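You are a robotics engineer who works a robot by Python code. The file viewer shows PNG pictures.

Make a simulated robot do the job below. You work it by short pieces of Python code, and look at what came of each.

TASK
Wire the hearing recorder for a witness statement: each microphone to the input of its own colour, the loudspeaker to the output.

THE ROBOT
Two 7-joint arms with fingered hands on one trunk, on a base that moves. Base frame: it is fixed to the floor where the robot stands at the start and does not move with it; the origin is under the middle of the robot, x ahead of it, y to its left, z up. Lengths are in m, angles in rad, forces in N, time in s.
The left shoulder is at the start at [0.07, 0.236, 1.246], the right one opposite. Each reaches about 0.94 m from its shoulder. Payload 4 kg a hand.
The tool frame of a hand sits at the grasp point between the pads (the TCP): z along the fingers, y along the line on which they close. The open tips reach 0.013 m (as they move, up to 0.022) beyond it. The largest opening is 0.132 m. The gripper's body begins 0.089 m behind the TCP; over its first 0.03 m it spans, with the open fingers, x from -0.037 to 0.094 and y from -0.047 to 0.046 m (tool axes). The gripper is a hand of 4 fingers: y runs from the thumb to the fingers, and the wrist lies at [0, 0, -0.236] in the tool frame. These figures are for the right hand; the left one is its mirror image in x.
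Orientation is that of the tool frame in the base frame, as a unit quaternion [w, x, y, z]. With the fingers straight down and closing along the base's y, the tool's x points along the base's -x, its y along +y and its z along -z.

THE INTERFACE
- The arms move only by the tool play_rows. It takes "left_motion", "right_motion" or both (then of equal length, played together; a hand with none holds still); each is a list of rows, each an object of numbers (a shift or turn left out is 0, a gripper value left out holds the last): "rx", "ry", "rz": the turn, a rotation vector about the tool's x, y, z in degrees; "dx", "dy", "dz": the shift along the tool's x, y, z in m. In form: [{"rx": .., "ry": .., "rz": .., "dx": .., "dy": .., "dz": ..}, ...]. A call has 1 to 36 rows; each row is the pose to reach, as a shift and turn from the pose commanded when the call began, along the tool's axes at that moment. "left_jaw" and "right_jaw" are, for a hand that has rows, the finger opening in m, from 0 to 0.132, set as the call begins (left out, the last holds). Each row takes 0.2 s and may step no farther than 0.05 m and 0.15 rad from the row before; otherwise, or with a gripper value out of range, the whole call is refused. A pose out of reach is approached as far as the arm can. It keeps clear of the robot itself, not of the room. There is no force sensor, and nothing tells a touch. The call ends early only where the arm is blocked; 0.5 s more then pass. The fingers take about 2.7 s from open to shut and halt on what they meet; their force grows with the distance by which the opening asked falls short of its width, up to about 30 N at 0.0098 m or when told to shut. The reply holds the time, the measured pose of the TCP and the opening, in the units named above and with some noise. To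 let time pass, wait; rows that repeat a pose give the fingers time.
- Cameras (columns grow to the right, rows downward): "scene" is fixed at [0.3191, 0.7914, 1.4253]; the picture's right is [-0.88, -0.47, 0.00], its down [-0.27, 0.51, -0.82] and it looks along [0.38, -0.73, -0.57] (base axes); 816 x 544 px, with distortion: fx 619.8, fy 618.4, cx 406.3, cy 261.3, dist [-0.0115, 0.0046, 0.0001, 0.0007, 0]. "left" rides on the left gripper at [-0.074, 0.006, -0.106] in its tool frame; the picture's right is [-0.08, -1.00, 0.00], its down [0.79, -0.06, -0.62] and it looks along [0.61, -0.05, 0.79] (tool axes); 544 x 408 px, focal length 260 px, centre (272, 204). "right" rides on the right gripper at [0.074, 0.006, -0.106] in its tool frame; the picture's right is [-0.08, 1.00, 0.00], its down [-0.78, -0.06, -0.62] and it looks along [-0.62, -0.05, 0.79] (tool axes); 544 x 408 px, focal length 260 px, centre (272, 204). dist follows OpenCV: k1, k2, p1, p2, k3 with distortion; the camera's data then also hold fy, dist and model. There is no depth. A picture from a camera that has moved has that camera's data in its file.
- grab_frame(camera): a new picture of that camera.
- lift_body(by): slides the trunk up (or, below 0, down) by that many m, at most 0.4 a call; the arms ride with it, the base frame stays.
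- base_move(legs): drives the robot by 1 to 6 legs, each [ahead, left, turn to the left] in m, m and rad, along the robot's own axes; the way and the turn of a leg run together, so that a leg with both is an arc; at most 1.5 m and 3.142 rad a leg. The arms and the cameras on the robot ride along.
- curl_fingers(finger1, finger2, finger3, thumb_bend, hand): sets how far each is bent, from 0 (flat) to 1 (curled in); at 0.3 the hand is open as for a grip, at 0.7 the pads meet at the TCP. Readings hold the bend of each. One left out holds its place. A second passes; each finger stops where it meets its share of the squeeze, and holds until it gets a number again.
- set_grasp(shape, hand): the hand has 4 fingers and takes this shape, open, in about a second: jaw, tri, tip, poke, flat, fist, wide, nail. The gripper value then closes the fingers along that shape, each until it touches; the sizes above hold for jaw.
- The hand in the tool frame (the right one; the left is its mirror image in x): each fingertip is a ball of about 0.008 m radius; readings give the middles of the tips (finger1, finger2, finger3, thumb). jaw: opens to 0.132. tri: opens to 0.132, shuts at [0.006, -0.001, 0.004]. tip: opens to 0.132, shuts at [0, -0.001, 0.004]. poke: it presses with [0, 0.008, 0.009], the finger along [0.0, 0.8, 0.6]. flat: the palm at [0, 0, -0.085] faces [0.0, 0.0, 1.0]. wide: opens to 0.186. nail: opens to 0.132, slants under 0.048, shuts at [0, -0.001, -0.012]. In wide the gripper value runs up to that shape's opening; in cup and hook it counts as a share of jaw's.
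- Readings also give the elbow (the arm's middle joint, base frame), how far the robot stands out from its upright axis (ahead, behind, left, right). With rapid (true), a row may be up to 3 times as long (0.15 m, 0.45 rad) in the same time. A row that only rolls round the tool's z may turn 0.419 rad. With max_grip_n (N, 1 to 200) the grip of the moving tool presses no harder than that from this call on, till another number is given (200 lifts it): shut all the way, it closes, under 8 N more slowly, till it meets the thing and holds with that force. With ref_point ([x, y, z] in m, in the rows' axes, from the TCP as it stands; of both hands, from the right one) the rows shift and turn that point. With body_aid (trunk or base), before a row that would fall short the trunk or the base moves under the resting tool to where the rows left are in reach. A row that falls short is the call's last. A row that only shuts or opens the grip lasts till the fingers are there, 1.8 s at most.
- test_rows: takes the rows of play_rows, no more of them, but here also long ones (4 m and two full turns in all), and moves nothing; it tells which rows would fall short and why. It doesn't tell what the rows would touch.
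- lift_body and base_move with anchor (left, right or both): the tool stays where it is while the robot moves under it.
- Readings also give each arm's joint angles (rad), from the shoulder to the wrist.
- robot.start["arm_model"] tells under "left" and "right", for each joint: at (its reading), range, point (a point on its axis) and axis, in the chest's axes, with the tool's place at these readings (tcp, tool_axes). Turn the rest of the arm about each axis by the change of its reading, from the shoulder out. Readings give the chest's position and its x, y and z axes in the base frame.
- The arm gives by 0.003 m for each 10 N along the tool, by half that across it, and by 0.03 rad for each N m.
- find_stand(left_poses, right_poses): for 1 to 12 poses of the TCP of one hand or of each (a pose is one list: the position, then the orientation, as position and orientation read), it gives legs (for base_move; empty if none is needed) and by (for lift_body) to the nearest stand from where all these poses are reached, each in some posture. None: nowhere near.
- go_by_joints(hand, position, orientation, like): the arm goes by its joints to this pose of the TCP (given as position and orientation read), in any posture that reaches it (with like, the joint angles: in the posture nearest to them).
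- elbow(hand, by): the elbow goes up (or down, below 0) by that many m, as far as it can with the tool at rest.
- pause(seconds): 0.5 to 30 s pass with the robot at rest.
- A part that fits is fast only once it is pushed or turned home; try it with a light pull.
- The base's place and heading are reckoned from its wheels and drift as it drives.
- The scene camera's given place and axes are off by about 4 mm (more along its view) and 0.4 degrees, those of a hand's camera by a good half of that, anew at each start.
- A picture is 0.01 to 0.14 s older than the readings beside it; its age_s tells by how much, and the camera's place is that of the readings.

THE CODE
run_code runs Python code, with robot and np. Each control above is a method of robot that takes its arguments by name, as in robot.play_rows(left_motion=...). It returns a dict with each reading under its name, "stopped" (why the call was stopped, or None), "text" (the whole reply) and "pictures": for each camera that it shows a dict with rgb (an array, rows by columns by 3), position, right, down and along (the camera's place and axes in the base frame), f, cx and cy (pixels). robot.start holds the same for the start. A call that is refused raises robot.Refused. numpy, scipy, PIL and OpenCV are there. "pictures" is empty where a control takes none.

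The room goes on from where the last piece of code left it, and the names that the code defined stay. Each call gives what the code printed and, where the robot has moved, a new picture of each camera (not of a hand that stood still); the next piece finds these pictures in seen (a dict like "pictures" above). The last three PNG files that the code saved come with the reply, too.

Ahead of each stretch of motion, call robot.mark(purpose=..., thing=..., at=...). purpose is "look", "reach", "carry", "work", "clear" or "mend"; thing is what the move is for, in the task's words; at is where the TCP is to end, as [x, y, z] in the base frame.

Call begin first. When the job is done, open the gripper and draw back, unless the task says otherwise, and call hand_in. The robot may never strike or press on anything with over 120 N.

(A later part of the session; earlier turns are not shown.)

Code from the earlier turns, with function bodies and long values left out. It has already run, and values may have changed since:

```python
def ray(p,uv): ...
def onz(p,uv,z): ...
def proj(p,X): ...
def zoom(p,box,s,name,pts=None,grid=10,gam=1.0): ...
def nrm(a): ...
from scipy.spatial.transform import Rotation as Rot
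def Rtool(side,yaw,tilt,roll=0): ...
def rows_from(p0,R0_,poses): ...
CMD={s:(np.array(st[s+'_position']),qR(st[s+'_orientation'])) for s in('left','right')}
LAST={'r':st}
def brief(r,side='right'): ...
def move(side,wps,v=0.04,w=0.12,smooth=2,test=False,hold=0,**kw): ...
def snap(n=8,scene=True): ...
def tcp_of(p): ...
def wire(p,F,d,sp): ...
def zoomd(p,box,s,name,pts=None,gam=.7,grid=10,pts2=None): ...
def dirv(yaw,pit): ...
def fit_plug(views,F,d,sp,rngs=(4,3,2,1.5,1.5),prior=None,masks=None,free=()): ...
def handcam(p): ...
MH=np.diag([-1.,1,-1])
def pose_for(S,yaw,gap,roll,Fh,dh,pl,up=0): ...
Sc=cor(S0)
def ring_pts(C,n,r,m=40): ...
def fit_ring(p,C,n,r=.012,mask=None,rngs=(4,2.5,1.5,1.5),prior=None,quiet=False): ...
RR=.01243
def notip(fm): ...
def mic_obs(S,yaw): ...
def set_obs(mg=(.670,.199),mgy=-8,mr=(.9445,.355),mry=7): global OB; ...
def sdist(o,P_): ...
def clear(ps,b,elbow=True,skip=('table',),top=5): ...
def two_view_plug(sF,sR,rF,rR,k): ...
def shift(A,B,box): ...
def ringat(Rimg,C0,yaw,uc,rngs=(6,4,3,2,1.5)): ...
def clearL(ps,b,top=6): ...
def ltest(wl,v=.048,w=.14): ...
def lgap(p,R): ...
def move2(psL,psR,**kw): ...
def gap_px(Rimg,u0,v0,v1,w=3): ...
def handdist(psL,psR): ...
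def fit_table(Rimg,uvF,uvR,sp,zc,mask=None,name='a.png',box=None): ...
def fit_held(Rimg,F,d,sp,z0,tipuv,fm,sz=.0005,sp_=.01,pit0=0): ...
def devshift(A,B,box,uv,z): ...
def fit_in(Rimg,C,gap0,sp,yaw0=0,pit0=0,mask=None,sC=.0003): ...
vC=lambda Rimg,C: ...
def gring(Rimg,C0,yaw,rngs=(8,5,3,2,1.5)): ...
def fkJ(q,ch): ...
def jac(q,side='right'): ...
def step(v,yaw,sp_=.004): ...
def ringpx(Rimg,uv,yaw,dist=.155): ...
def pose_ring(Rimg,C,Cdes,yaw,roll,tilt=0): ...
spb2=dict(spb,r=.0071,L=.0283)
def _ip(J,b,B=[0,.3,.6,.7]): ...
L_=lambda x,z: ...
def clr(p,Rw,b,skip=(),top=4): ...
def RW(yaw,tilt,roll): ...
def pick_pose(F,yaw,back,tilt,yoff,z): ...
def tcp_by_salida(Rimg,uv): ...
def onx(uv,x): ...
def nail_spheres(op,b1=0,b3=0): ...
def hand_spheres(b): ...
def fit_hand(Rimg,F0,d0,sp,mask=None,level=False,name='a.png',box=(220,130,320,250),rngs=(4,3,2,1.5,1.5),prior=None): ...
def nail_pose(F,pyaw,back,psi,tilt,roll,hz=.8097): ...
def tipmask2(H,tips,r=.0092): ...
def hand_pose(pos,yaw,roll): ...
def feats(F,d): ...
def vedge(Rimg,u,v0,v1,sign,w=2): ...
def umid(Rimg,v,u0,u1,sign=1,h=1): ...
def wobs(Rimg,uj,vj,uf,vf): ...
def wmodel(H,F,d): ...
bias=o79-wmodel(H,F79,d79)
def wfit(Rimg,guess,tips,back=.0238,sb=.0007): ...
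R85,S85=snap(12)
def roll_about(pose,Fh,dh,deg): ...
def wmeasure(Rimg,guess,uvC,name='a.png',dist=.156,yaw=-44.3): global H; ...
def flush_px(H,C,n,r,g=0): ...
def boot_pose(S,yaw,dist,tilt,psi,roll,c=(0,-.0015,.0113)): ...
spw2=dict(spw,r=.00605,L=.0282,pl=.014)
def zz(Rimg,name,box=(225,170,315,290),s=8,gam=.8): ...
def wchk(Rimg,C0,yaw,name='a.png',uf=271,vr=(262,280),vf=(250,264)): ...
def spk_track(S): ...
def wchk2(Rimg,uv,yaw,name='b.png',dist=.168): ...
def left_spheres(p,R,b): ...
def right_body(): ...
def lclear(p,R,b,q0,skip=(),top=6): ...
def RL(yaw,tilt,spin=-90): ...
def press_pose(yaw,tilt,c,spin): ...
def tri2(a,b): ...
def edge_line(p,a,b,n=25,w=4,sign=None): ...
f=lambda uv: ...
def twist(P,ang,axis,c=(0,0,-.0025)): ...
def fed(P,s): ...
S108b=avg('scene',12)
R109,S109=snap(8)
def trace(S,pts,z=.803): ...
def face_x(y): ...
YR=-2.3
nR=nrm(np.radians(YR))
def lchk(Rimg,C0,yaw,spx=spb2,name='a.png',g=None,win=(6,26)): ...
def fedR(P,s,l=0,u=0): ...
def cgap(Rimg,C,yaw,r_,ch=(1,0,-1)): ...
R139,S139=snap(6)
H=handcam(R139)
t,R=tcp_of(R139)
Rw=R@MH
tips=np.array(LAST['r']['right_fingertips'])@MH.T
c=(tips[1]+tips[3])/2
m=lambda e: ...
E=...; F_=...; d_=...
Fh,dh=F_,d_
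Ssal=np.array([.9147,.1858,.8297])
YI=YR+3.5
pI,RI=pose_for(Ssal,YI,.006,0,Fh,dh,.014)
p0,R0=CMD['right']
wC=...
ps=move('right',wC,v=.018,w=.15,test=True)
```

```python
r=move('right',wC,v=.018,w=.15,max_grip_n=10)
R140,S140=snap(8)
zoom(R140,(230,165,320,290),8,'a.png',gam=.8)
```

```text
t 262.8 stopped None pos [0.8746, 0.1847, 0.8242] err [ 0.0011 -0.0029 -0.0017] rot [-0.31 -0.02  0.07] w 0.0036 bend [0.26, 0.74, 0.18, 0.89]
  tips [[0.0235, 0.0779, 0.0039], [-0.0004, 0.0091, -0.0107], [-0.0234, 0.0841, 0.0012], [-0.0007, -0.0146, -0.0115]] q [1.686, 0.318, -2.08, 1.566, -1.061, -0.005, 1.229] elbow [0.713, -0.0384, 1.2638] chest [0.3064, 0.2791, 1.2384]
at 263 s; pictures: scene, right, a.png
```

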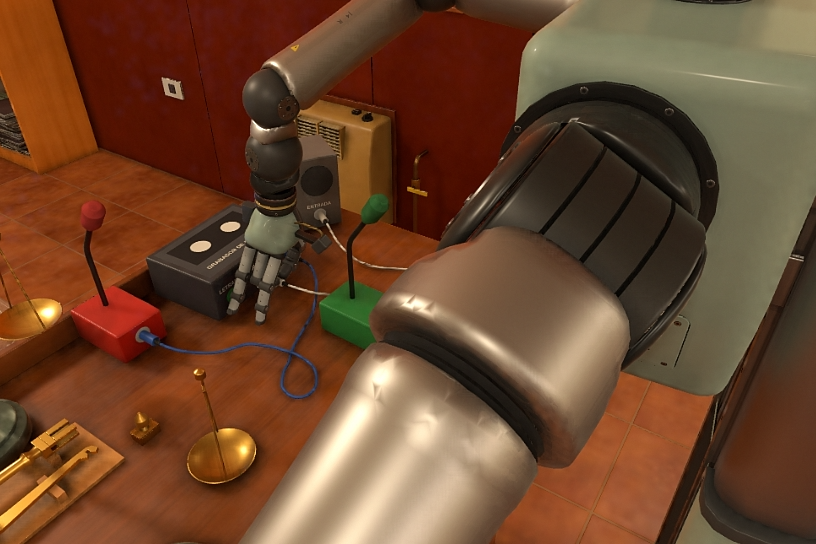

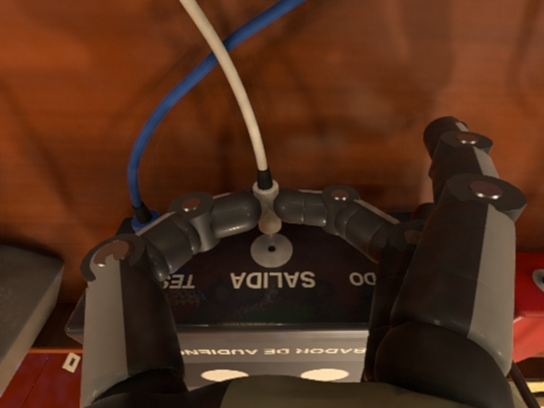

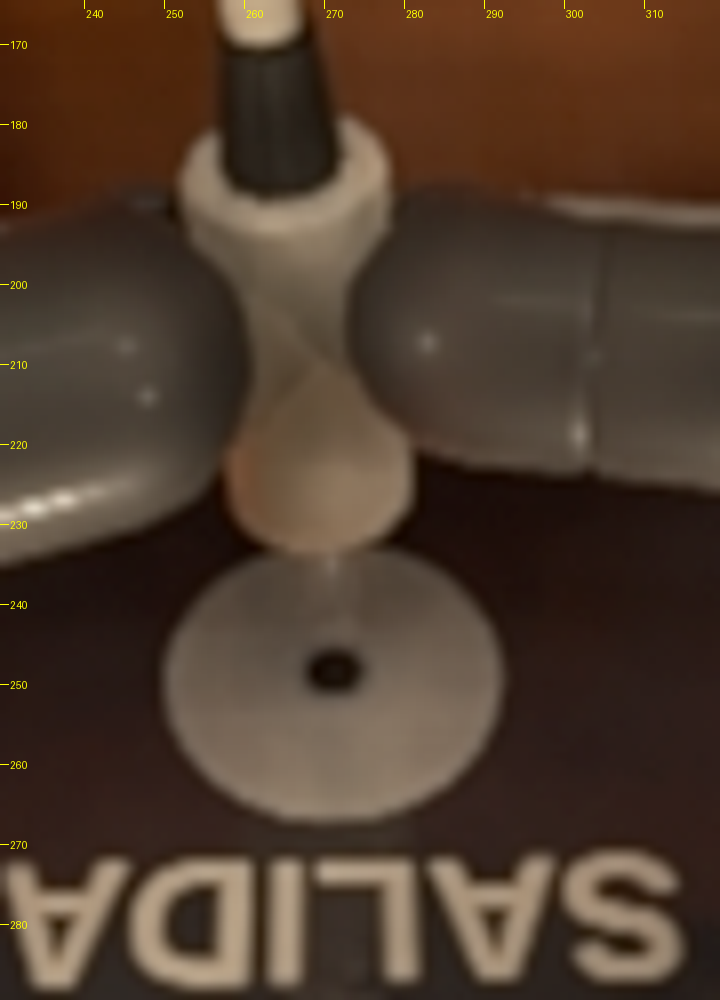

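```python
H=handcam(R140); t,R=tcp_of(R140); Rw=R@MH
F1,d1,_,E=fit_plug([H],Fh,dh,spw2,rngs=(2,1.5,1.5),masks=[m],prior=lambda F,d:np.r_[(proj(H,F+d*.0122)[0]-271.0)/.3,(d[2]-dh[2])/.02])
o,dd=ray(H,(271.2,248.3)); n=Rw.T@nR
C,e=fit_ring(H,o+dd*.158,n,r=RR,mask=lambda e:e[:,1]>236)
tip=F1+d1*.014; Rz=Rot.from_euler('z',YR,degrees=True).as_matrix()
print('ring world',t+Rw@C,'proj',proj(H,C),'off',(Rz.T@Rw@(C-tip)*1e3).round(2),'dir',Rz.T@Rw@d1)
zoomd(H,(235,165,305,275),9,'a.png',np.r_[wire(H,F1,d1,spw2),proj(H,ring_pts(C,n,RR)[0]),[proj(H,C)]],pts2=E[0][0][E[0][2]>0])
# the same kind of fit on the first white plug when its pin was in the speaker's mouth
for k,uv in (('R86',(273,246)),('R87',(274,245)),('R88',(273,238))):
    Hk=handcam(globals()[k]); tk,Rk=tcp_of(globals()[k]); nk=(Rk@MH).T@nrm(np.radians(-43)); Ck=ringpx(globals()[k],uv,-43,.153)
    Fk,dk,_,Ek=fit_plug([Hk],Ck-nk*(.013 if k!='R88' else .007),nk,spw2,rngs=(3,2,1.5,1.5),masks=[lambda e:(e[:,1]>222)|(e[:,1]<194)],prior=lambda F,d:np.r_[(d-nk)[1:]/.04])
    v=Ck-Fk; print(k,'along',v@dk,'off',((v-dk*(v@dk))*1e3).round(1))
```

```text
F [ 0.021  -0.0024  0.0011] yaw -0.41 pitch -7.0 rms 0.2 {}
ring [ 0.0401 -0.003   0.0008] rms 0.06 n 31
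ring world [0.9147 0.1827 0.8306] proj [271.1508 248.6739] off [ 5.07 -0.14  1.98] dir [ 0.9984  0.0565 -0.003 ]
ring [ 0.038  -0.0017 -0.0001] rms 0.07 n 28
   world [0.9317 0.0057 0.8296] err [ 0.0353 -0.1518 -0.001 ]
F [ 0.0232 -0.0014  0.004 ] yaw -1.8 pitch -11.89 rms 0.3 {}
R86 along 0.015337203897298762 off [-0.2  0.2 -0.9]
ring [ 0.0353 -0.0012  0.0016] rms 0.07 n 28
   world [0.9331 0.0063 0.8295] err [ 0.039  -0.1531 -0.0021]
F [ 0.021  -0.0011  0.0065] yaw -0.7 pitch -11.41 rms 0.26 {}
R87 along 0.0150191178015278 off [-0.4  0.  -1.9]
ring [ 0.0319 -0.0014 -0.0005] rms 0.06 n 27
   world [0.9323 0.0066 0.8305] err [ 0.0392 -0.156   0.0011]
F [ 0.023  -0.0014  0.003 ] yaw -0.52 pitch -11.56 rms 0.08 {}
R88 along 0.00942918616724424 off [-0.3  0.  -1.6]
at 263 s; pictures: a.png
```

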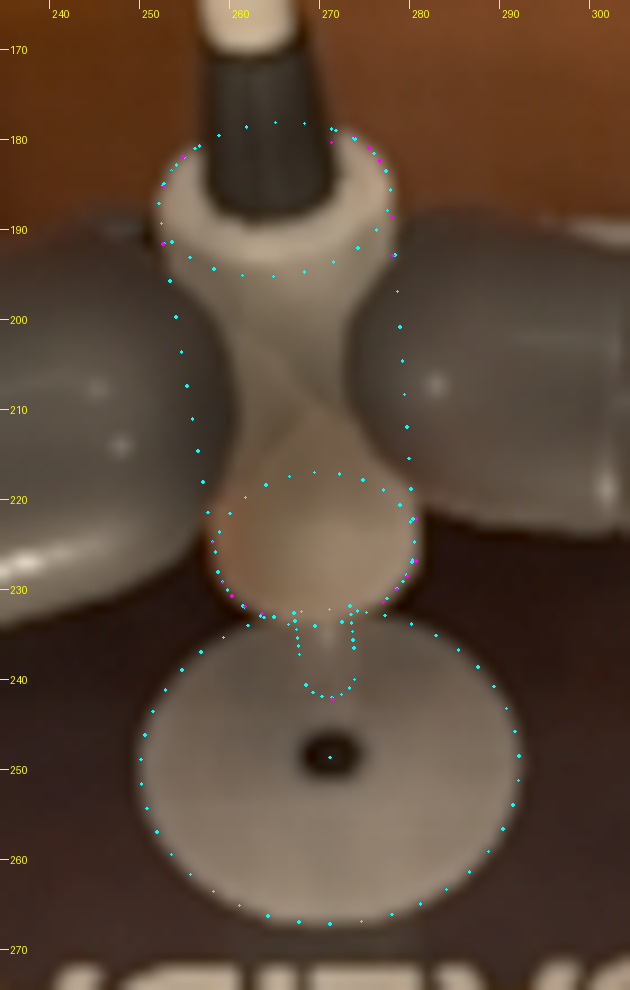

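```python
robot.mark(purpose='work',thing="loudspeaker's plug into the output",at=list(map(float,CMD['right'][0]+nR*.012)))
Pb=CMD['right']
r=move('right',[fedR(Pb,1.2,-.1,3.1),fedR(Pb,7.5,0.1,3.1)],v=.0032,smooth=1)
R141,S141=snap(8)
zoom(R141,(230,165,320,290),8,'a.png',gam=.8)
C2=ringpx(R141,(271.2,237),YR,.155); print(C2,shift(R140,R141,(255,165,275,195)),shift(R140,R141,(259,215,280,230)))
```

```text
t 263.9 stopped None pos [0.8818, 0.1863, 0.8278] err [ 0.0008 -0.0011 -0.0012] rot [-0.31 -0.02  0.07] w 0.0036 bend [0.26, 0.74, 0.18, 0.89]
  tips [[0.0235, 0.0779, 0.0039], [-0.0004, 0.0091, -0.0107], [-0.0234, 0.0841, 0.0012], [-0.0007, -0.0146, -0.0115]] q [1.688, 0.311, -2.079, 1.538, -1.063, 0.009, 1.213] elbow [0.7121, -0.0396, 1.2637] chest [0.3061, 0.2791, 1.2384]
ring [ 0.0336 -0.0025 -0.0011] rms 0.05 n 29
   world [0.9153 0.1834 0.8307] err [ 0.0007 -0.0022 -0.0012]
[ 0.0336 -0.0025 -0.0011] (array([ 0.125, -0.375]), 0.988) (array([0., 0.]), 0.988)
at 264 s; pictures: scene, right, a.png
```

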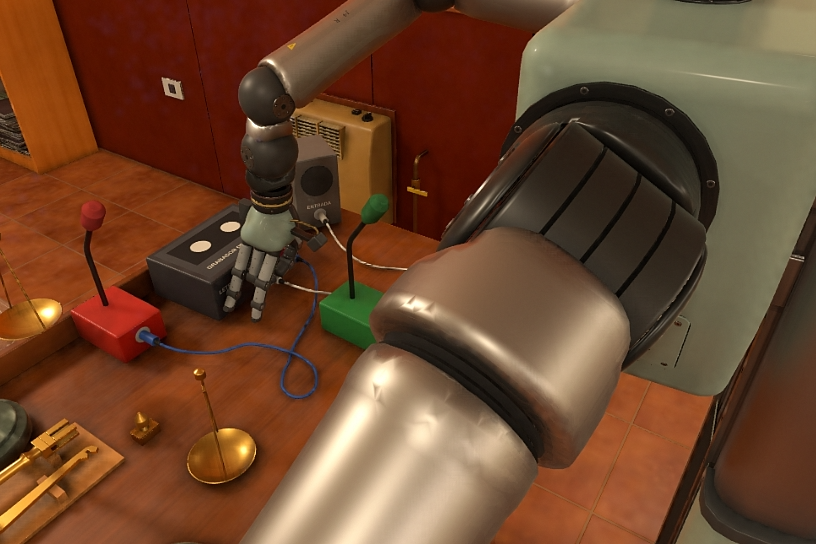

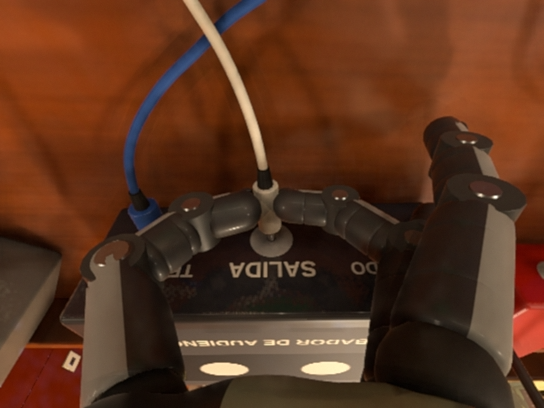

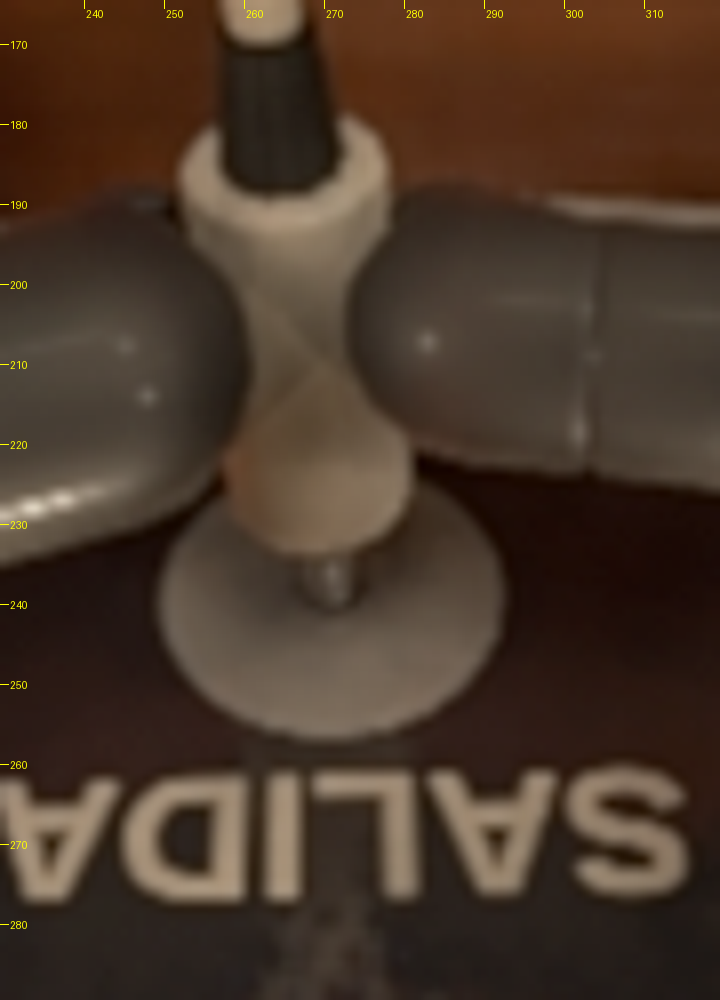

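```python
Pb=CMD['right']
r=move('right',[fedR(Pb,6.5,0.3,0.3)],v=.003,smooth=1)
R142,S142=snap(8)
C3,g3=wchk2(R142,(271,231),YR,'a.png',dist=.152); print(shift(R140,R142,(255,165,275,195)),'rec',devshift(S109,S142,(150,205,215,300),(190,250),.87))
```

```text
t 264.8 stopped None pos [0.8863, 0.1863, 0.8269] err [-0.0012 -0.0011 -0.0024] rot [-0.42 -0.03  0.07] w 0.0035 bend [0.26, 0.74, 0.18, 0.89]
  tips [[0.0235, 0.0779, 0.0039], [-0.0004, 0.0091, -0.0107], [-0.0234, 0.0841, 0.0012], [-0.0007, -0.0146, -0.0115]] q [1.684, 0.302, -2.079, 1.511, -1.063, 0.019, 1.199] elbow [0.7165, -0.032, 1.2622] chest [0.3063, 0.2785, 1.2397]
ring [ 0.0283 -0.0029 -0.0011] rms 0.06 n 25
   world [0.9145 0.1827 0.8294] err [-0.0014 -0.0025 -0.0022]
ring bottom 250.29 front 231.99 px 18.3 flush 9.62 gap mm 7.6 C [ 0.0283 -0.0029 -0.0011]
axis at x=0 [ 0.     -0.0011  0.0024] 0.02859395956597092
(array([ 0., -3.]), 0.963) rec (array([0.0018, 0.0006, 0.    ]), 0.996)
at 265 s; pictures: scene, right, a.png
```

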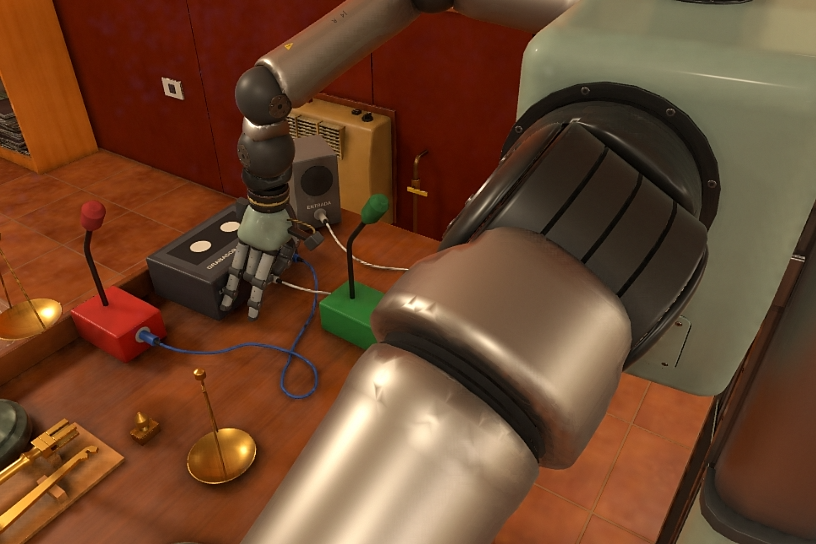

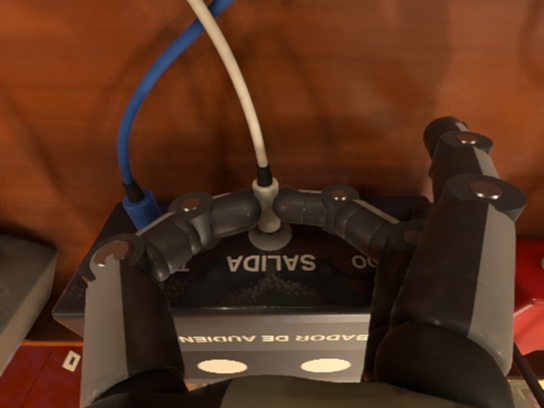

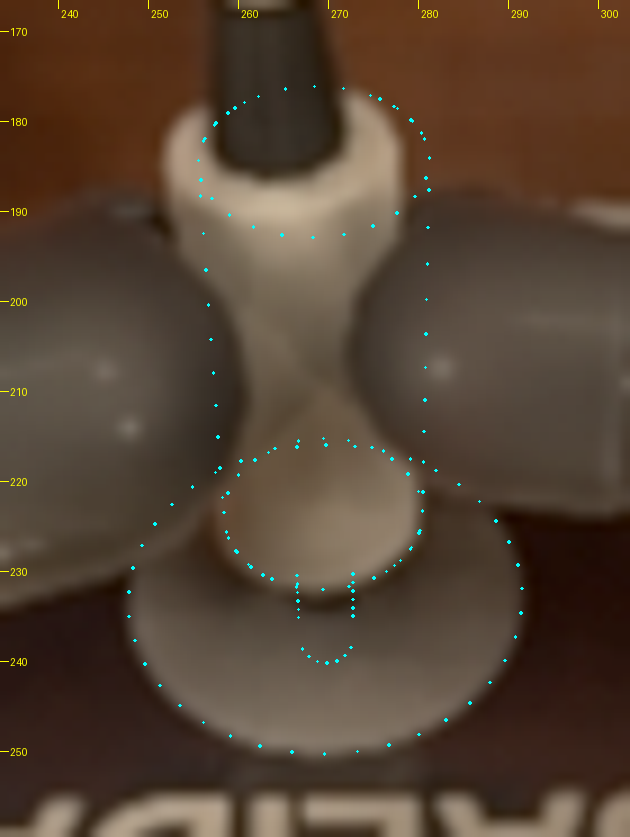

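```python
p,R=CMD['right']; err=np.array([-.0002,0,-.0004])
Sw=p+(R@MH)@C3+np.array([-.0018,0,-.0008]); print(Sw)
pp,Rw=boot_pose(Sw,YR,.0442,7,3.5,0,c=(0,-.0015,.0125)); print(pp,pp-p)
print(clr(pp,Rw,['n',.016,.1,.1],top=5),clr(pp+nR*.009,Rw,['n',.004,.15,.15],top=5))
robot.mark(purpose='reach',thing="loudspeaker's plug, behind its barrel",at=list(map(float,pp)))
ps=[(p-nR*.001,R),(p-nR*.002,R),(p+(pp-p)*[.45,.45,.2],R),(p+(pp-p)*[.85,.85,.65],Rw@MH),(pp,Rw@MH)]
r=robot.play_rows(right_motion=rows_from(p,R,ps),right_jaw=0.018,max_grip_n=200); CMD['right']=ps[-1]; LAST['r']=r; brief(r)
R143,S143=snap(8)
zoom(R143,(225,165,320,290),8,'a.png',gam=.8)
```

```text
[0.9141 0.1852 0.8308]
[0.8714 0.1884 0.8184] [-0.0162  0.0009 -0.0109]
[(11.2, 'table', 'f1'), (12.9, 'b1', 'th'), (13.0, 'gneck', 'cam'), (16.8, 'table', 'f3'), (17.2, 'rec', 'f3')] [(7.4, 'table', 'f1'), (7.7, 'rec', 'f3'), (13.0, 'table', 'f3'), (16.8, 'b1', 'th'), (21.1, 'table', 'f2')]
t 266.4 stopped None pos [0.8723, 0.1862, 0.8191] err [ 0.0009 -0.0022  0.0007] rot [ 0.14  0.11 -0.27] w 0.0172 bend [0.02, 0.7, 0.05, 0.54]
  tips [[0.0233, 0.1, -0.0102], [0.0002, 0.0166, -0.0091], [-0.0228, 0.0978, -0.0083], [0.0009, -0.0192, -0.0118]] q [1.67, 0.316, -2.075, 1.564, -1.063, -0.021, 1.237] elbow [0.7149, -0.0361, 1.2558] chest [0.3067, 0.279, 1.239]
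at 266 s; pictures: scene, right, a.png
```

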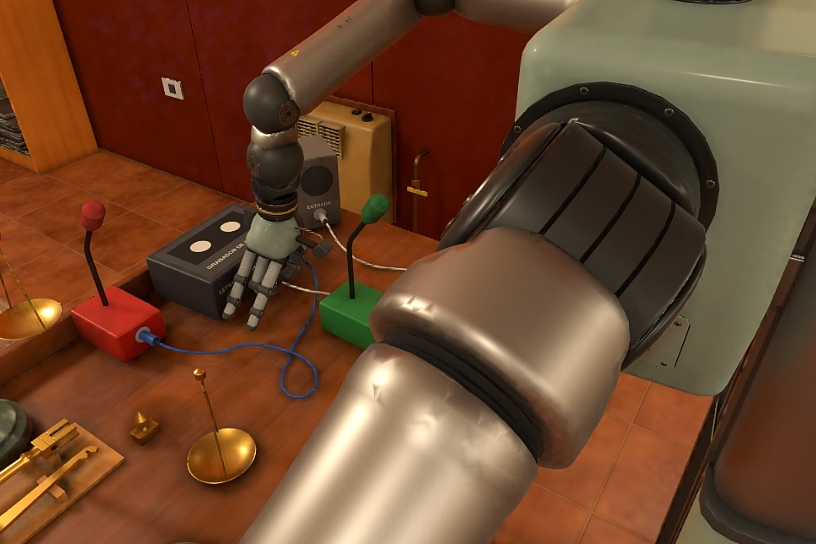

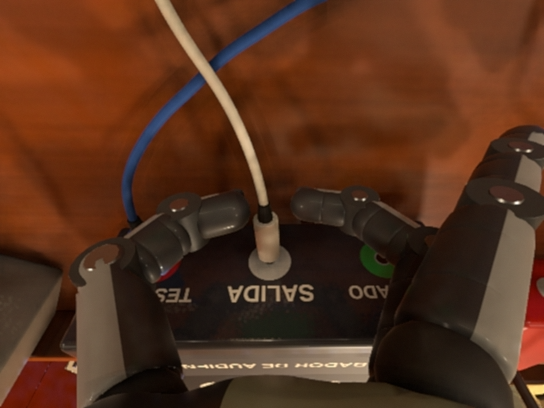

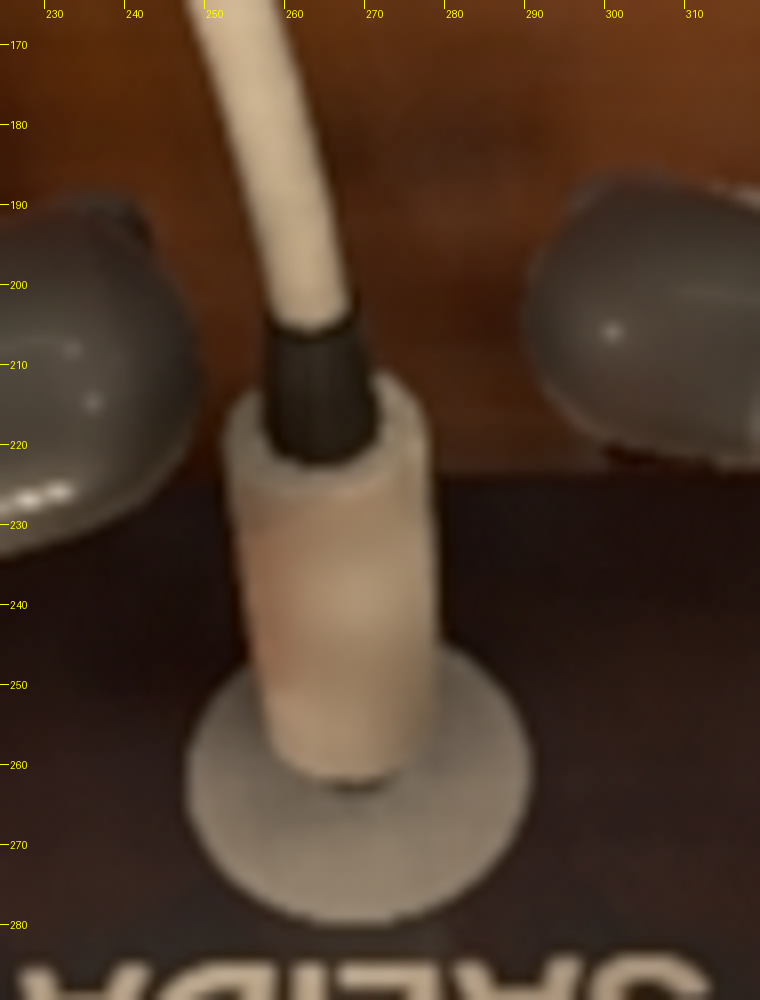

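```python
C4,g4=wchk2(R143,(269.3,261),YR,'a.png',dist=.156)
```

```text
ring [ 0.0438 -0.0043  0.0065] rms 0.05 n 29
   world [0.9141 0.1828 0.8291] err [-0.     -0.0021 -0.0011]
ring bottom 279.91 front 261.91 px 18.0 flush 10.3 gap mm 8.0 C [ 0.0438 -0.0043  0.0065]
axis at x=0 [ 0.     -0.0017  0.0119] 0.04419143929815926
at 266 s; pictures: a.png
```

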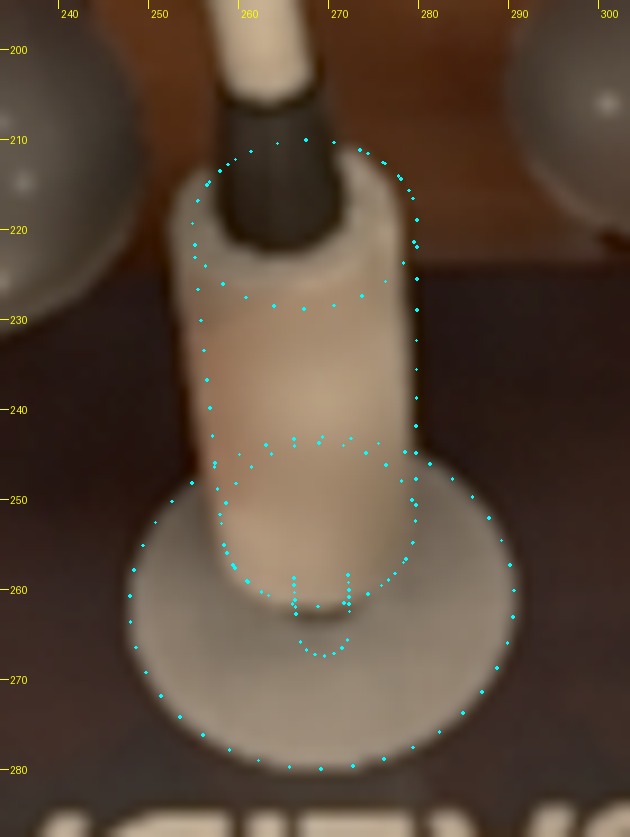

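```python
r=move('right',[CMD['right']],right_jaw=0.002)
R144,S144=snap(8)
C5,g5=wchk2(R144,(269.3,261),YR,'a.png',dist=.156)
```

```text
t 267.9 stopped None pos [0.8716, 0.1874, 0.8185] err [ 0.0002 -0.001   0.0001] rot [ 0.14  0.11 -0.27] w 0.0009 bend [0.12, 0.76, 0.13, 0.9]
  tips [[0.0232, 0.0916, -0.0031], [0.0005, 0.006, -0.011], [-0.0228, 0.0925, -0.0041], [0.0, -0.0107, -0.0134]] q [1.669, 0.314, -2.075, 1.562, -1.063, -0.023, 1.237] elbow [0.7119, -0.0339, 1.2577] chest [0.3066, 0.2789, 1.239]
ring [ 0.0441 -0.0045  0.0071] rms 0.07 n 29
   world [0.9141 0.1832 0.8301] err [-0.0003 -0.0015 -0.0008]
ring bottom 281.29 front 264.54 px 16.75 flush 10.36 gap mm 6.7 C [ 0.0441 -0.0045  0.0071]
axis at x=0 [ 0.     -0.0018  0.0126] 0.044551069697162014
at 268 s; pictures: scene, right, a.png
```

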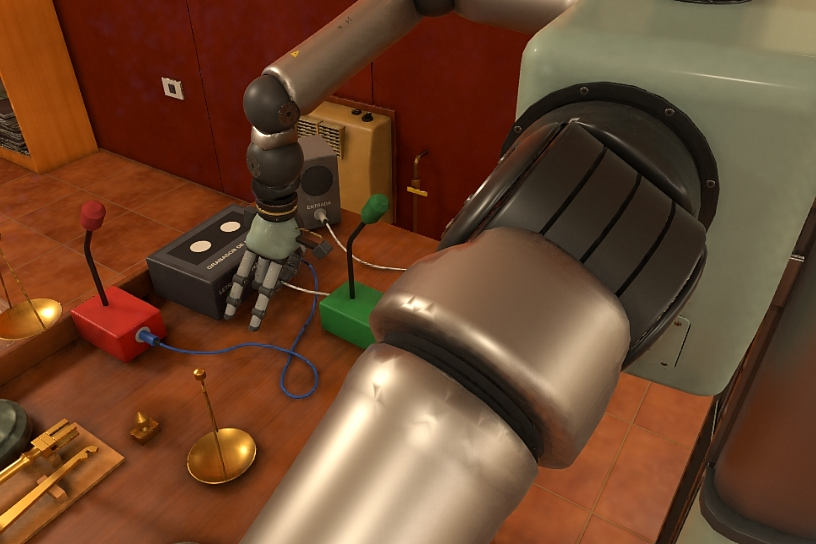

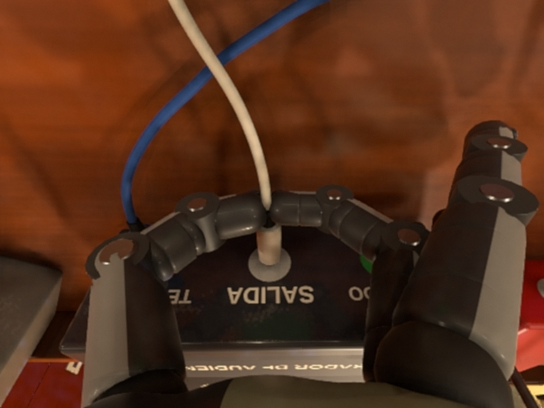

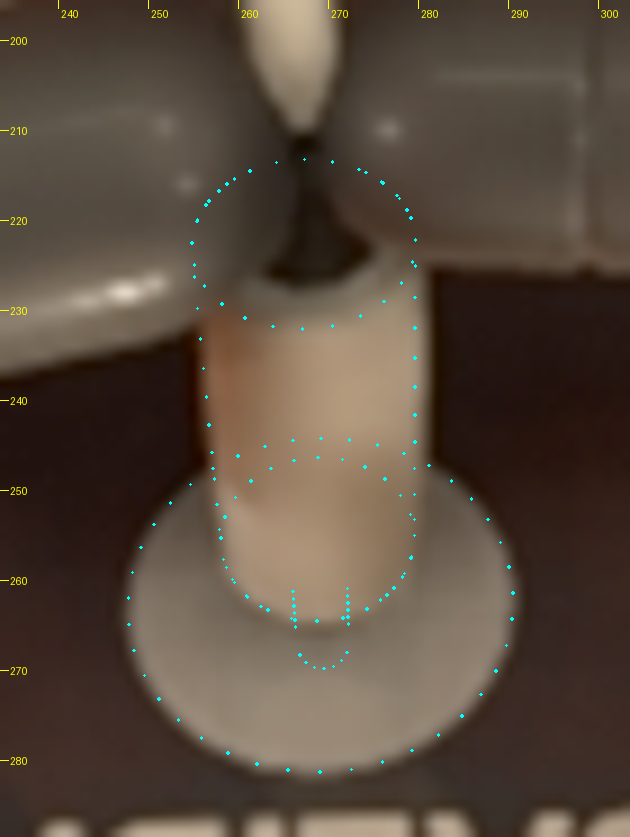

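```python
robot.mark(purpose='work',thing="loudspeaker's plug, push it home in the output",at=list(map(float,CMD['right'][0]+nR*.008)))
Pb=CMD['right']; cN=(0,-.002,.0122)
print([clr(twist(fedR(Pb,5),a,nR,cN)[0],twist(fedR(Pb,5),a,nR,cN)[1]@MH,['n',.004,.26,.26],top=3) for a in (0,9)])
r=move('right',[twist(fedR(Pb,3,.2,.1),9,nR,cN),twist(fedR(Pb,5.5,.5,.3),0.5,nR,cN),twist(fedR(Pb,7,.7,.4),7,nR,cN)],v=.004,w=.085,smooth=1)
R145,S145=snap(8); print('rec',devshift(S109,S145,(150,205,215,300),(190,250),.87))
zoom(R145,(225,175,320,290),8,'a.png',gam=.8)
```

```text
[[(2.9, 'table', 'f1'), (8.5, 'table', 'f3'), (10.5, 'rec', 'f3')], [(10.5, 'b1', 'th'), (10.5, 'rec', 'f3'), (15.6, 'table', 'f1')]]
t 269.4 stopped None pos [0.8761, 0.1883, 0.8182] err [-0.0024 -0.002  -0.0009] rot [-0.08 -0.12 -0.09] w 0.0009 bend [0.26, 0.76, 0.27, 0.91]
  tips [[0.0228, 0.0772, 0.0034], [0.0005, 0.006, -0.011], [-0.0228, 0.0777, 0.0045], [0.0, -0.0107, -0.0134]] q [1.658, 0.408, -2.068, 1.6, -0.949, -0.014, 1.185] elbow [0.7043, -0.0685, 1.2524] chest [0.3039, 0.2788, 1.2367]
rec (array([0.0018, 0.0006, 0.    ]), 0.996)
at 269 s; pictures: scene, right, a.png
```

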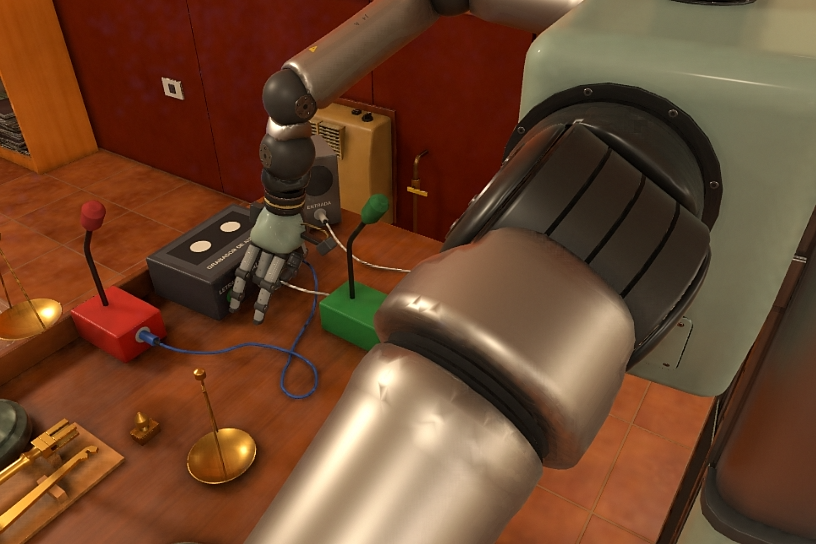

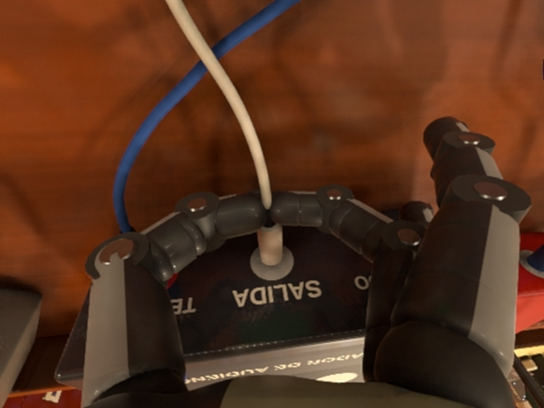

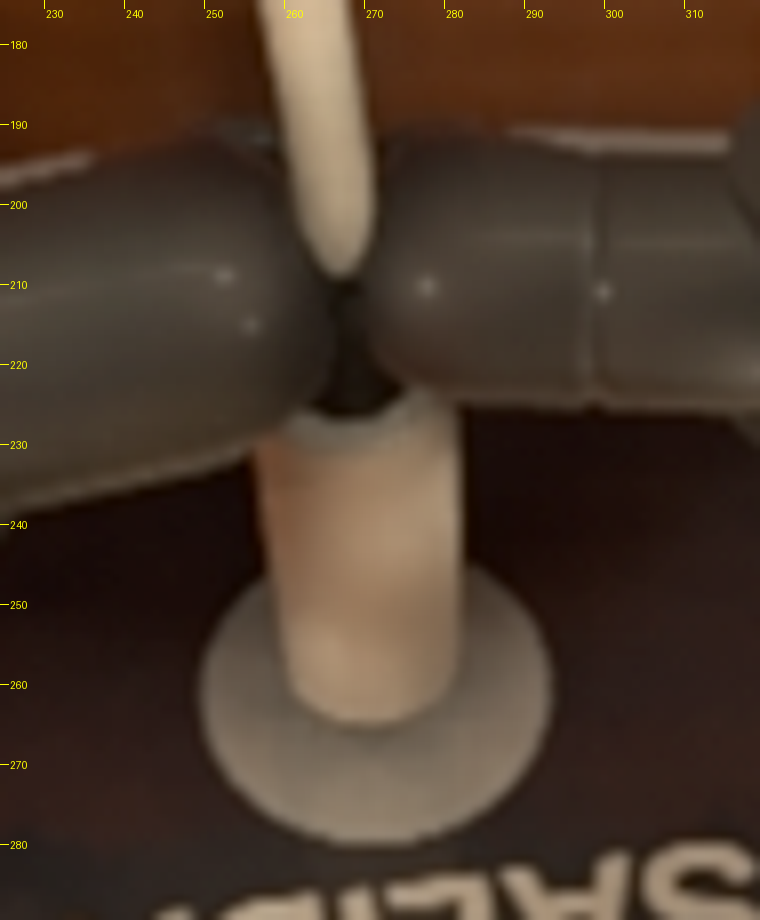

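```python
C6,g6=wchk2(R145,(271.3,261),YR,'a.png',dist=.154)
r=move('right',[twist(fedR(Pb,8.5,1.0,.6),1,nR,cN),twist(fedR(Pb,10,1.2,.7),11,nR,cN),twist(fedR(Pb,11,1.3,.8),1,nR,cN),twist(fedR(Pb,12,1.4,.8),8,nR,cN)],v=.004,w=.09,smooth=1)
R146,S146=snap(8); print('rec',devshift(S109,S146,(150,205,215,300),(190,250),.87))
zoom(R146,(225,175,320,290),8,'b.png',gam=.8)
```

```text
ring [ 0.0411 -0.0029  0.0085] rms 0.06 n 29
   world [0.9136 0.184  0.8304] err [-0.0046 -0.0026 -0.0021]
ring bottom 279.92 front 264.72 px 15.2 flush 10.55 gap mm 4.8 C [ 0.0411 -0.0029  0.0085]
axis at x=0 [ 0.     -0.0003  0.0135] 0.04149150069575886
t 271.3 stopped None pos [0.8791, 0.1877, 0.8178] err [-0.0044 -0.0033 -0.0018] rot [-0.16 -0.06 -0.15] w 0.0009 bend [0.27, 0.76, 0.27, 0.91]
  tips [[0.0227, 0.0783, 0.0036], [0.0005, 0.006, -0.011], [-0.0228, 0.0777, 0.0045], [0.0, -0.0107, -0.0134]] q [1.669, 0.412, -2.077, 1.593, -0.93, 0.007, 1.18] elbow [0.7032, -0.068, 1.25] chest [0.3045, 0.2785, 1.2347]
rec (array([0.0018, 0.0006, 0.    ]), 0.996)
at 271 s; pictures: scene, right, a.png, b.png
```

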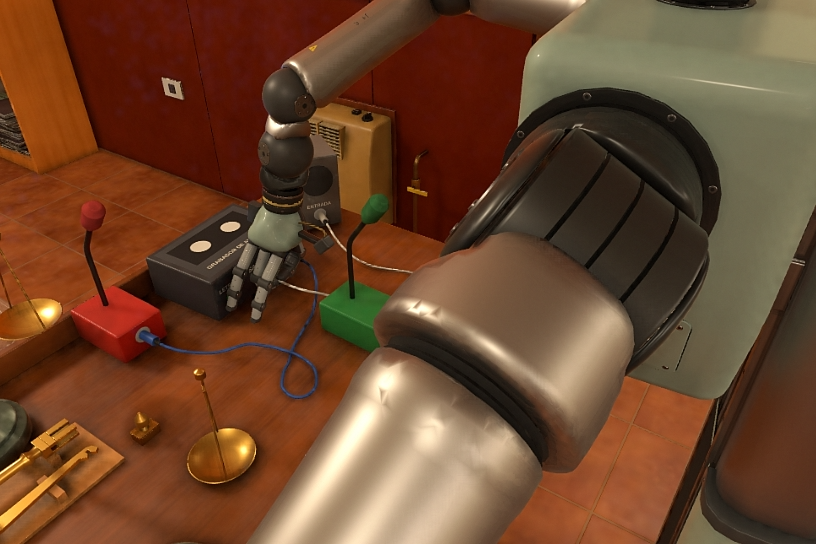

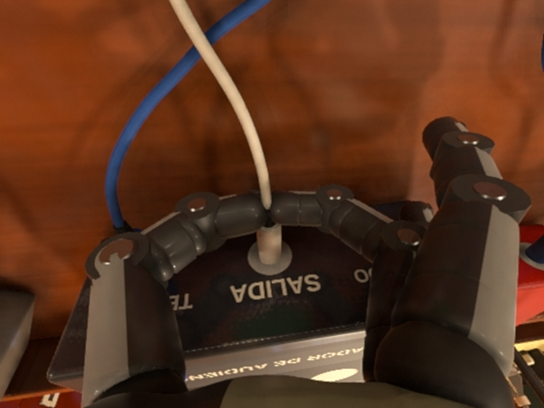

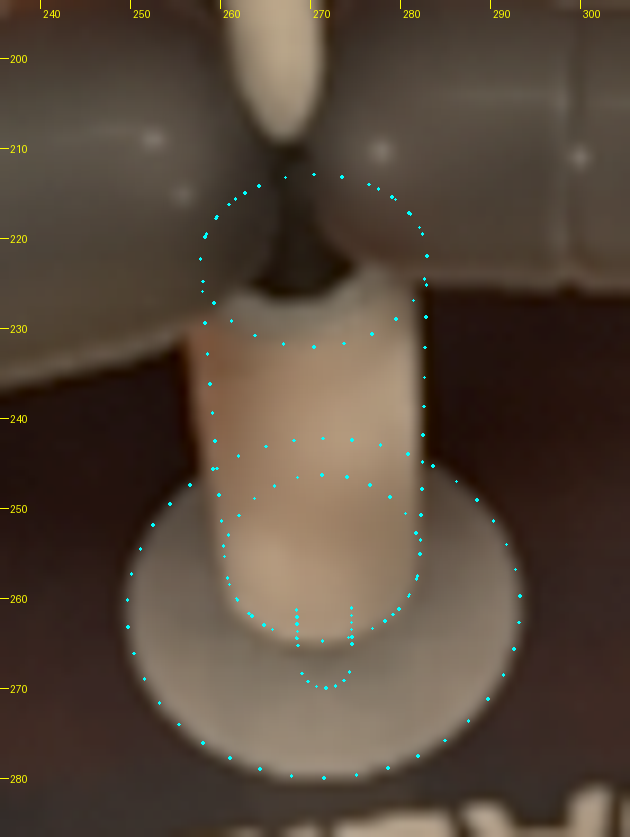

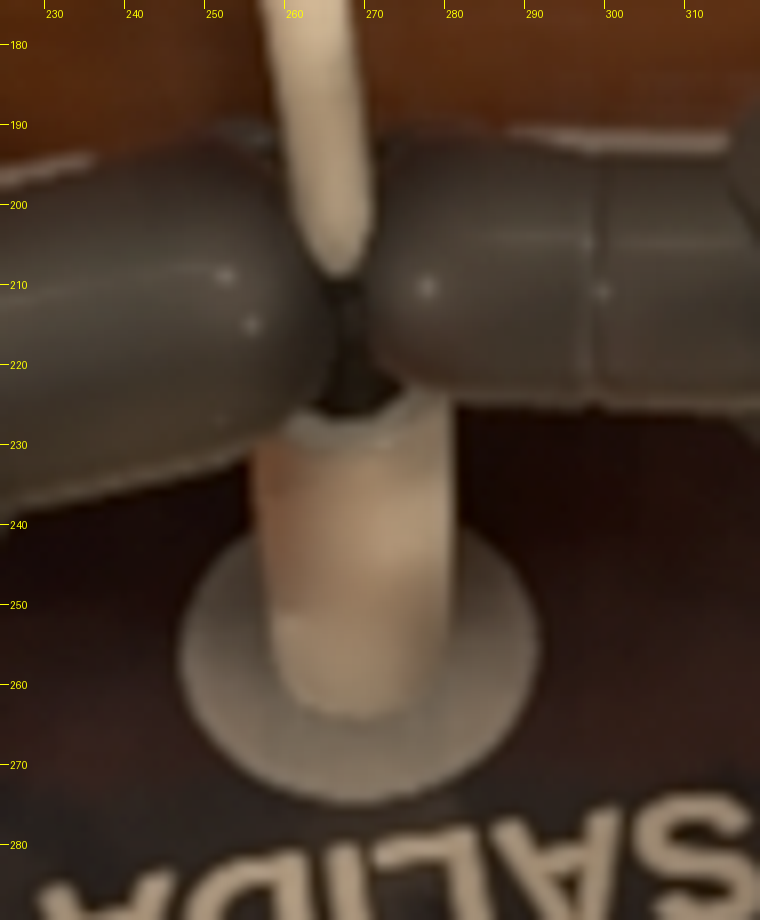

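```python
C7,g7=wchk2(R146,(269.3,256),YR,'a.png',dist=.150)
I=R146['rgb'].astype(float)[:,266:271].mean(1); print(np.c_[np.arange(258,278),I[258:278].sum(1).round(0),(I[258:278,0]-I[258:278,2]).round(0)].T)
```

```text
ring [ 0.0368 -0.0037  0.0083] rms 0.06 n 28
   world [0.9146 0.1841 0.8307] err [-0.0043 -0.0022 -0.0013]
ring bottom 274.63 front 263.83 px 10.8 flush 10.56 gap mm 0.2 C [ 0.0368 -0.0037  0.0083]
axis at x=0 [ 0.     -0.0015  0.0128] 0.03709914008968798
[[258. 259. 260. 261. 262. 263. 264. 265. 266. 267. 268. 269. 270. 271. 272. 273. 274. 275. 276. 277.]
 [328. 327. 321. 318. 315. 309. 268. 236. 238. 251. 255. 263. 272. 278. 282. 287. 268. 156.  83.  89.]
 [ 51.  51.  49.  48.  46.  43.  37.  33.  30.  31.  32.  33.  34.  35.  35.  34.  29.  23.  18.  15.]]
at 271 s; pictures: a.png
```

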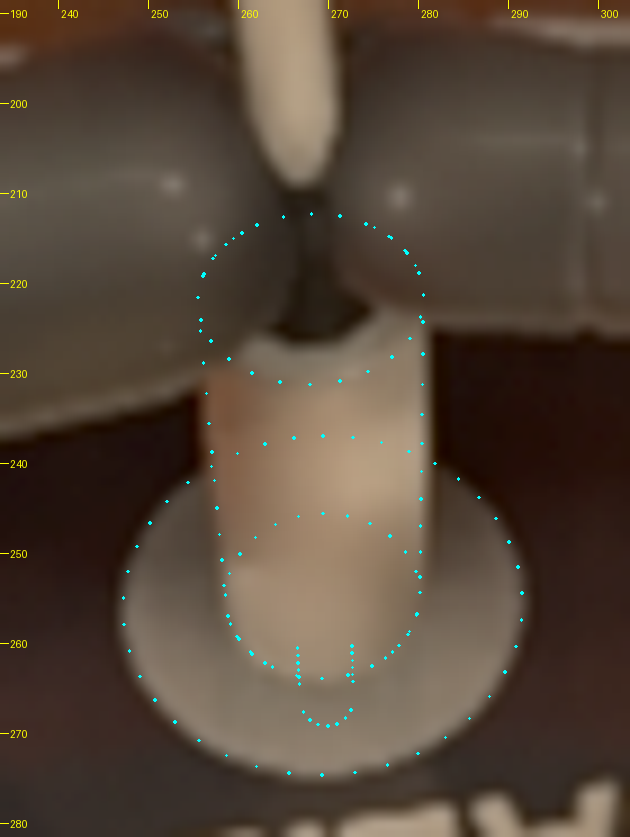

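```python
r=move('right',[twist(fedR(Pb,13.5,1.6,1.0),1,nR,cN),twist(fedR(Pb,13.5,1.6,1.0),6,nR,cN)],v=.004,w=.09,smooth=1)
R147,S147=snap(8); print('rec',devshift(S109,S147,(150,205,215,300),(190,250),.87))
C8,g8=wchk2(R147,(269.3,256),YR,'a.png',dist=.150)
```

```text
t 272.3 stopped None pos [0.8793, 0.1875, 0.8173] err [-0.0057 -0.0032 -0.0024] rot [-0.37 -0.06  0.18] w 0.0011 bend [0.27, 0.76, 0.27, 0.91]
  tips [[0.0227, 0.0783, 0.0036], [0.0005, 0.006, -0.011], [-0.0228, 0.0777, 0.0045], [0.0, -0.0107, -0.0134]] q [1.669, 0.379, -2.079, 1.571, -0.967, 0.007, 1.185] elbow [0.7082, -0.0576, 1.2527] chest [0.3038, 0.2778, 1.2354]
rec (array([0.0018, 0.0006, 0.    ]), 0.996)
ring [ 0.0364 -0.0041  0.0088] rms 0.06 n 29
   world [0.9139 0.1825 0.8302] err [-0.0062 -0.0037 -0.0024]
ring bottom 275.02 front 264.57 px 10.45 flush 10.6 gap mm -0.1 C [ 0.0364 -0.0041  0.0088]
axis at x=0 [ 0.     -0.0018  0.0132] 0.03675625642798921
at 272 s; pictures: scene, a.png
```

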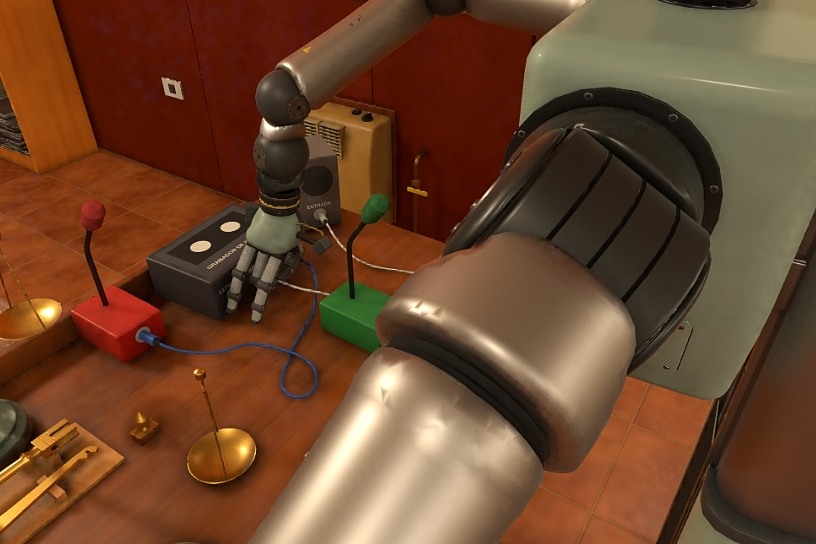

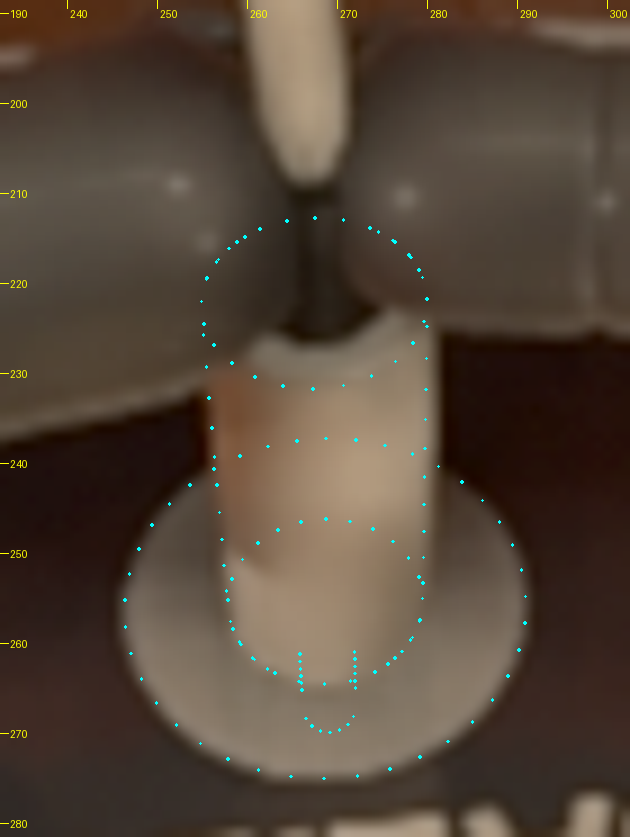

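```python
Sx=dict(Sc); Sx['rgb']=S108b['rgb']
a=onz(Sc,(322,440.3),.8075); b=onz(Sc,(336,427),.8075); print(a,b,np.linalg.norm(a-b),np.degrees(np.arctan2(*(a-b)[1::-1])))
Fk,dk,_,E=fit_plug([Sx],a,(a-b)/np.linalg.norm(a-b),spb2,rngs=(2,1.5,1.5),prior=lambda F,d:np.array([(F[2]-.8075)/.0003,d[2]/.004]))
zoomd(Sx,(295,410,355,465),12,'a.png',wire(Sx,Fk,dk,spb2))
OB['w2']=('cap',np.array([.9145,.184,.83]),np.array([.876,.1855,.829]),.006)
yk=np.degrees(np.arctan2(dk[1],dk[0]))
pK,RwK=nail_pose(Fk,yk,.0225,0,6,1.2); RK=RwK@MH; print(pK,clr(pK,RwK,['n',.022,0,0],top=6))
p0,R0=CMD['right']
wK=[(p0-nR*.008+[0,0,.012],R0),((.862,.195,.865),Rtool('right',4,6,2)),((.83,.275,.875),Rtool('right',18,4,0)),((.75,.35,.875),Rtool('right',46,4,0)),((.665,.38,.86),Rtool('right',76,5,1)),(np.r_[pK[:2],.828],RK)]
ps=move('right',wK,v=.04,w=.15,test=True); clear(ps,['n',.022,0,0],top=8); clear(ps[:6],['n',.022,.26,.26],top=4)
```

```text
[0.6474 0.3996 0.8075] [0.6435 0.3744 0.8075] 0.025525619425033175 81.26903461197905
F [0.6498 0.4002 0.8075] yaw 83.74 pitch 0.01 rms 0.36 {}
[0.6458 0.3793 0.798 ] [(0.3, 'table', 'th'), (1.1, 'table', 'f2'), (1.7, 'table', 'f1'), (6.5, 'table', 'f3'), (57.0, 'gbase', 'cam'), (65.0, 'pan', 'th')]
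13 every row is in reach
right fingertips at the last pose, as now bent (base frame): [[0.567, 0.364, 0.822], [0.641, 0.377, 0.839], [0.572, 0.41, 0.827], [0.658, 0.375, 0.841]]
13 [('w2', (0.0088, 'th', 0)), ('gneck2', (0.0126, 'cam', 1)), ('gneck', (0.0127, 'cam', 1)), ('rec', (0.0146, 'f3', 0)), ('b1', (0.0199, 'th', 0)), ('ghead', (0.0206, 'cam', 2)), ('stem', (0.0405, 'f3', 6)), ('pan', (0.0452, 'f3', 6))]
6 [('w2', (0.0088, 'th', 0)), ('rec', (0.0118, 'f3', 0)), ('gneck2', (0.0126, 'cam', 1)), ('gneck', (0.0127, 'cam', 1))]
at 272 s; pictures: scene, a.png
```

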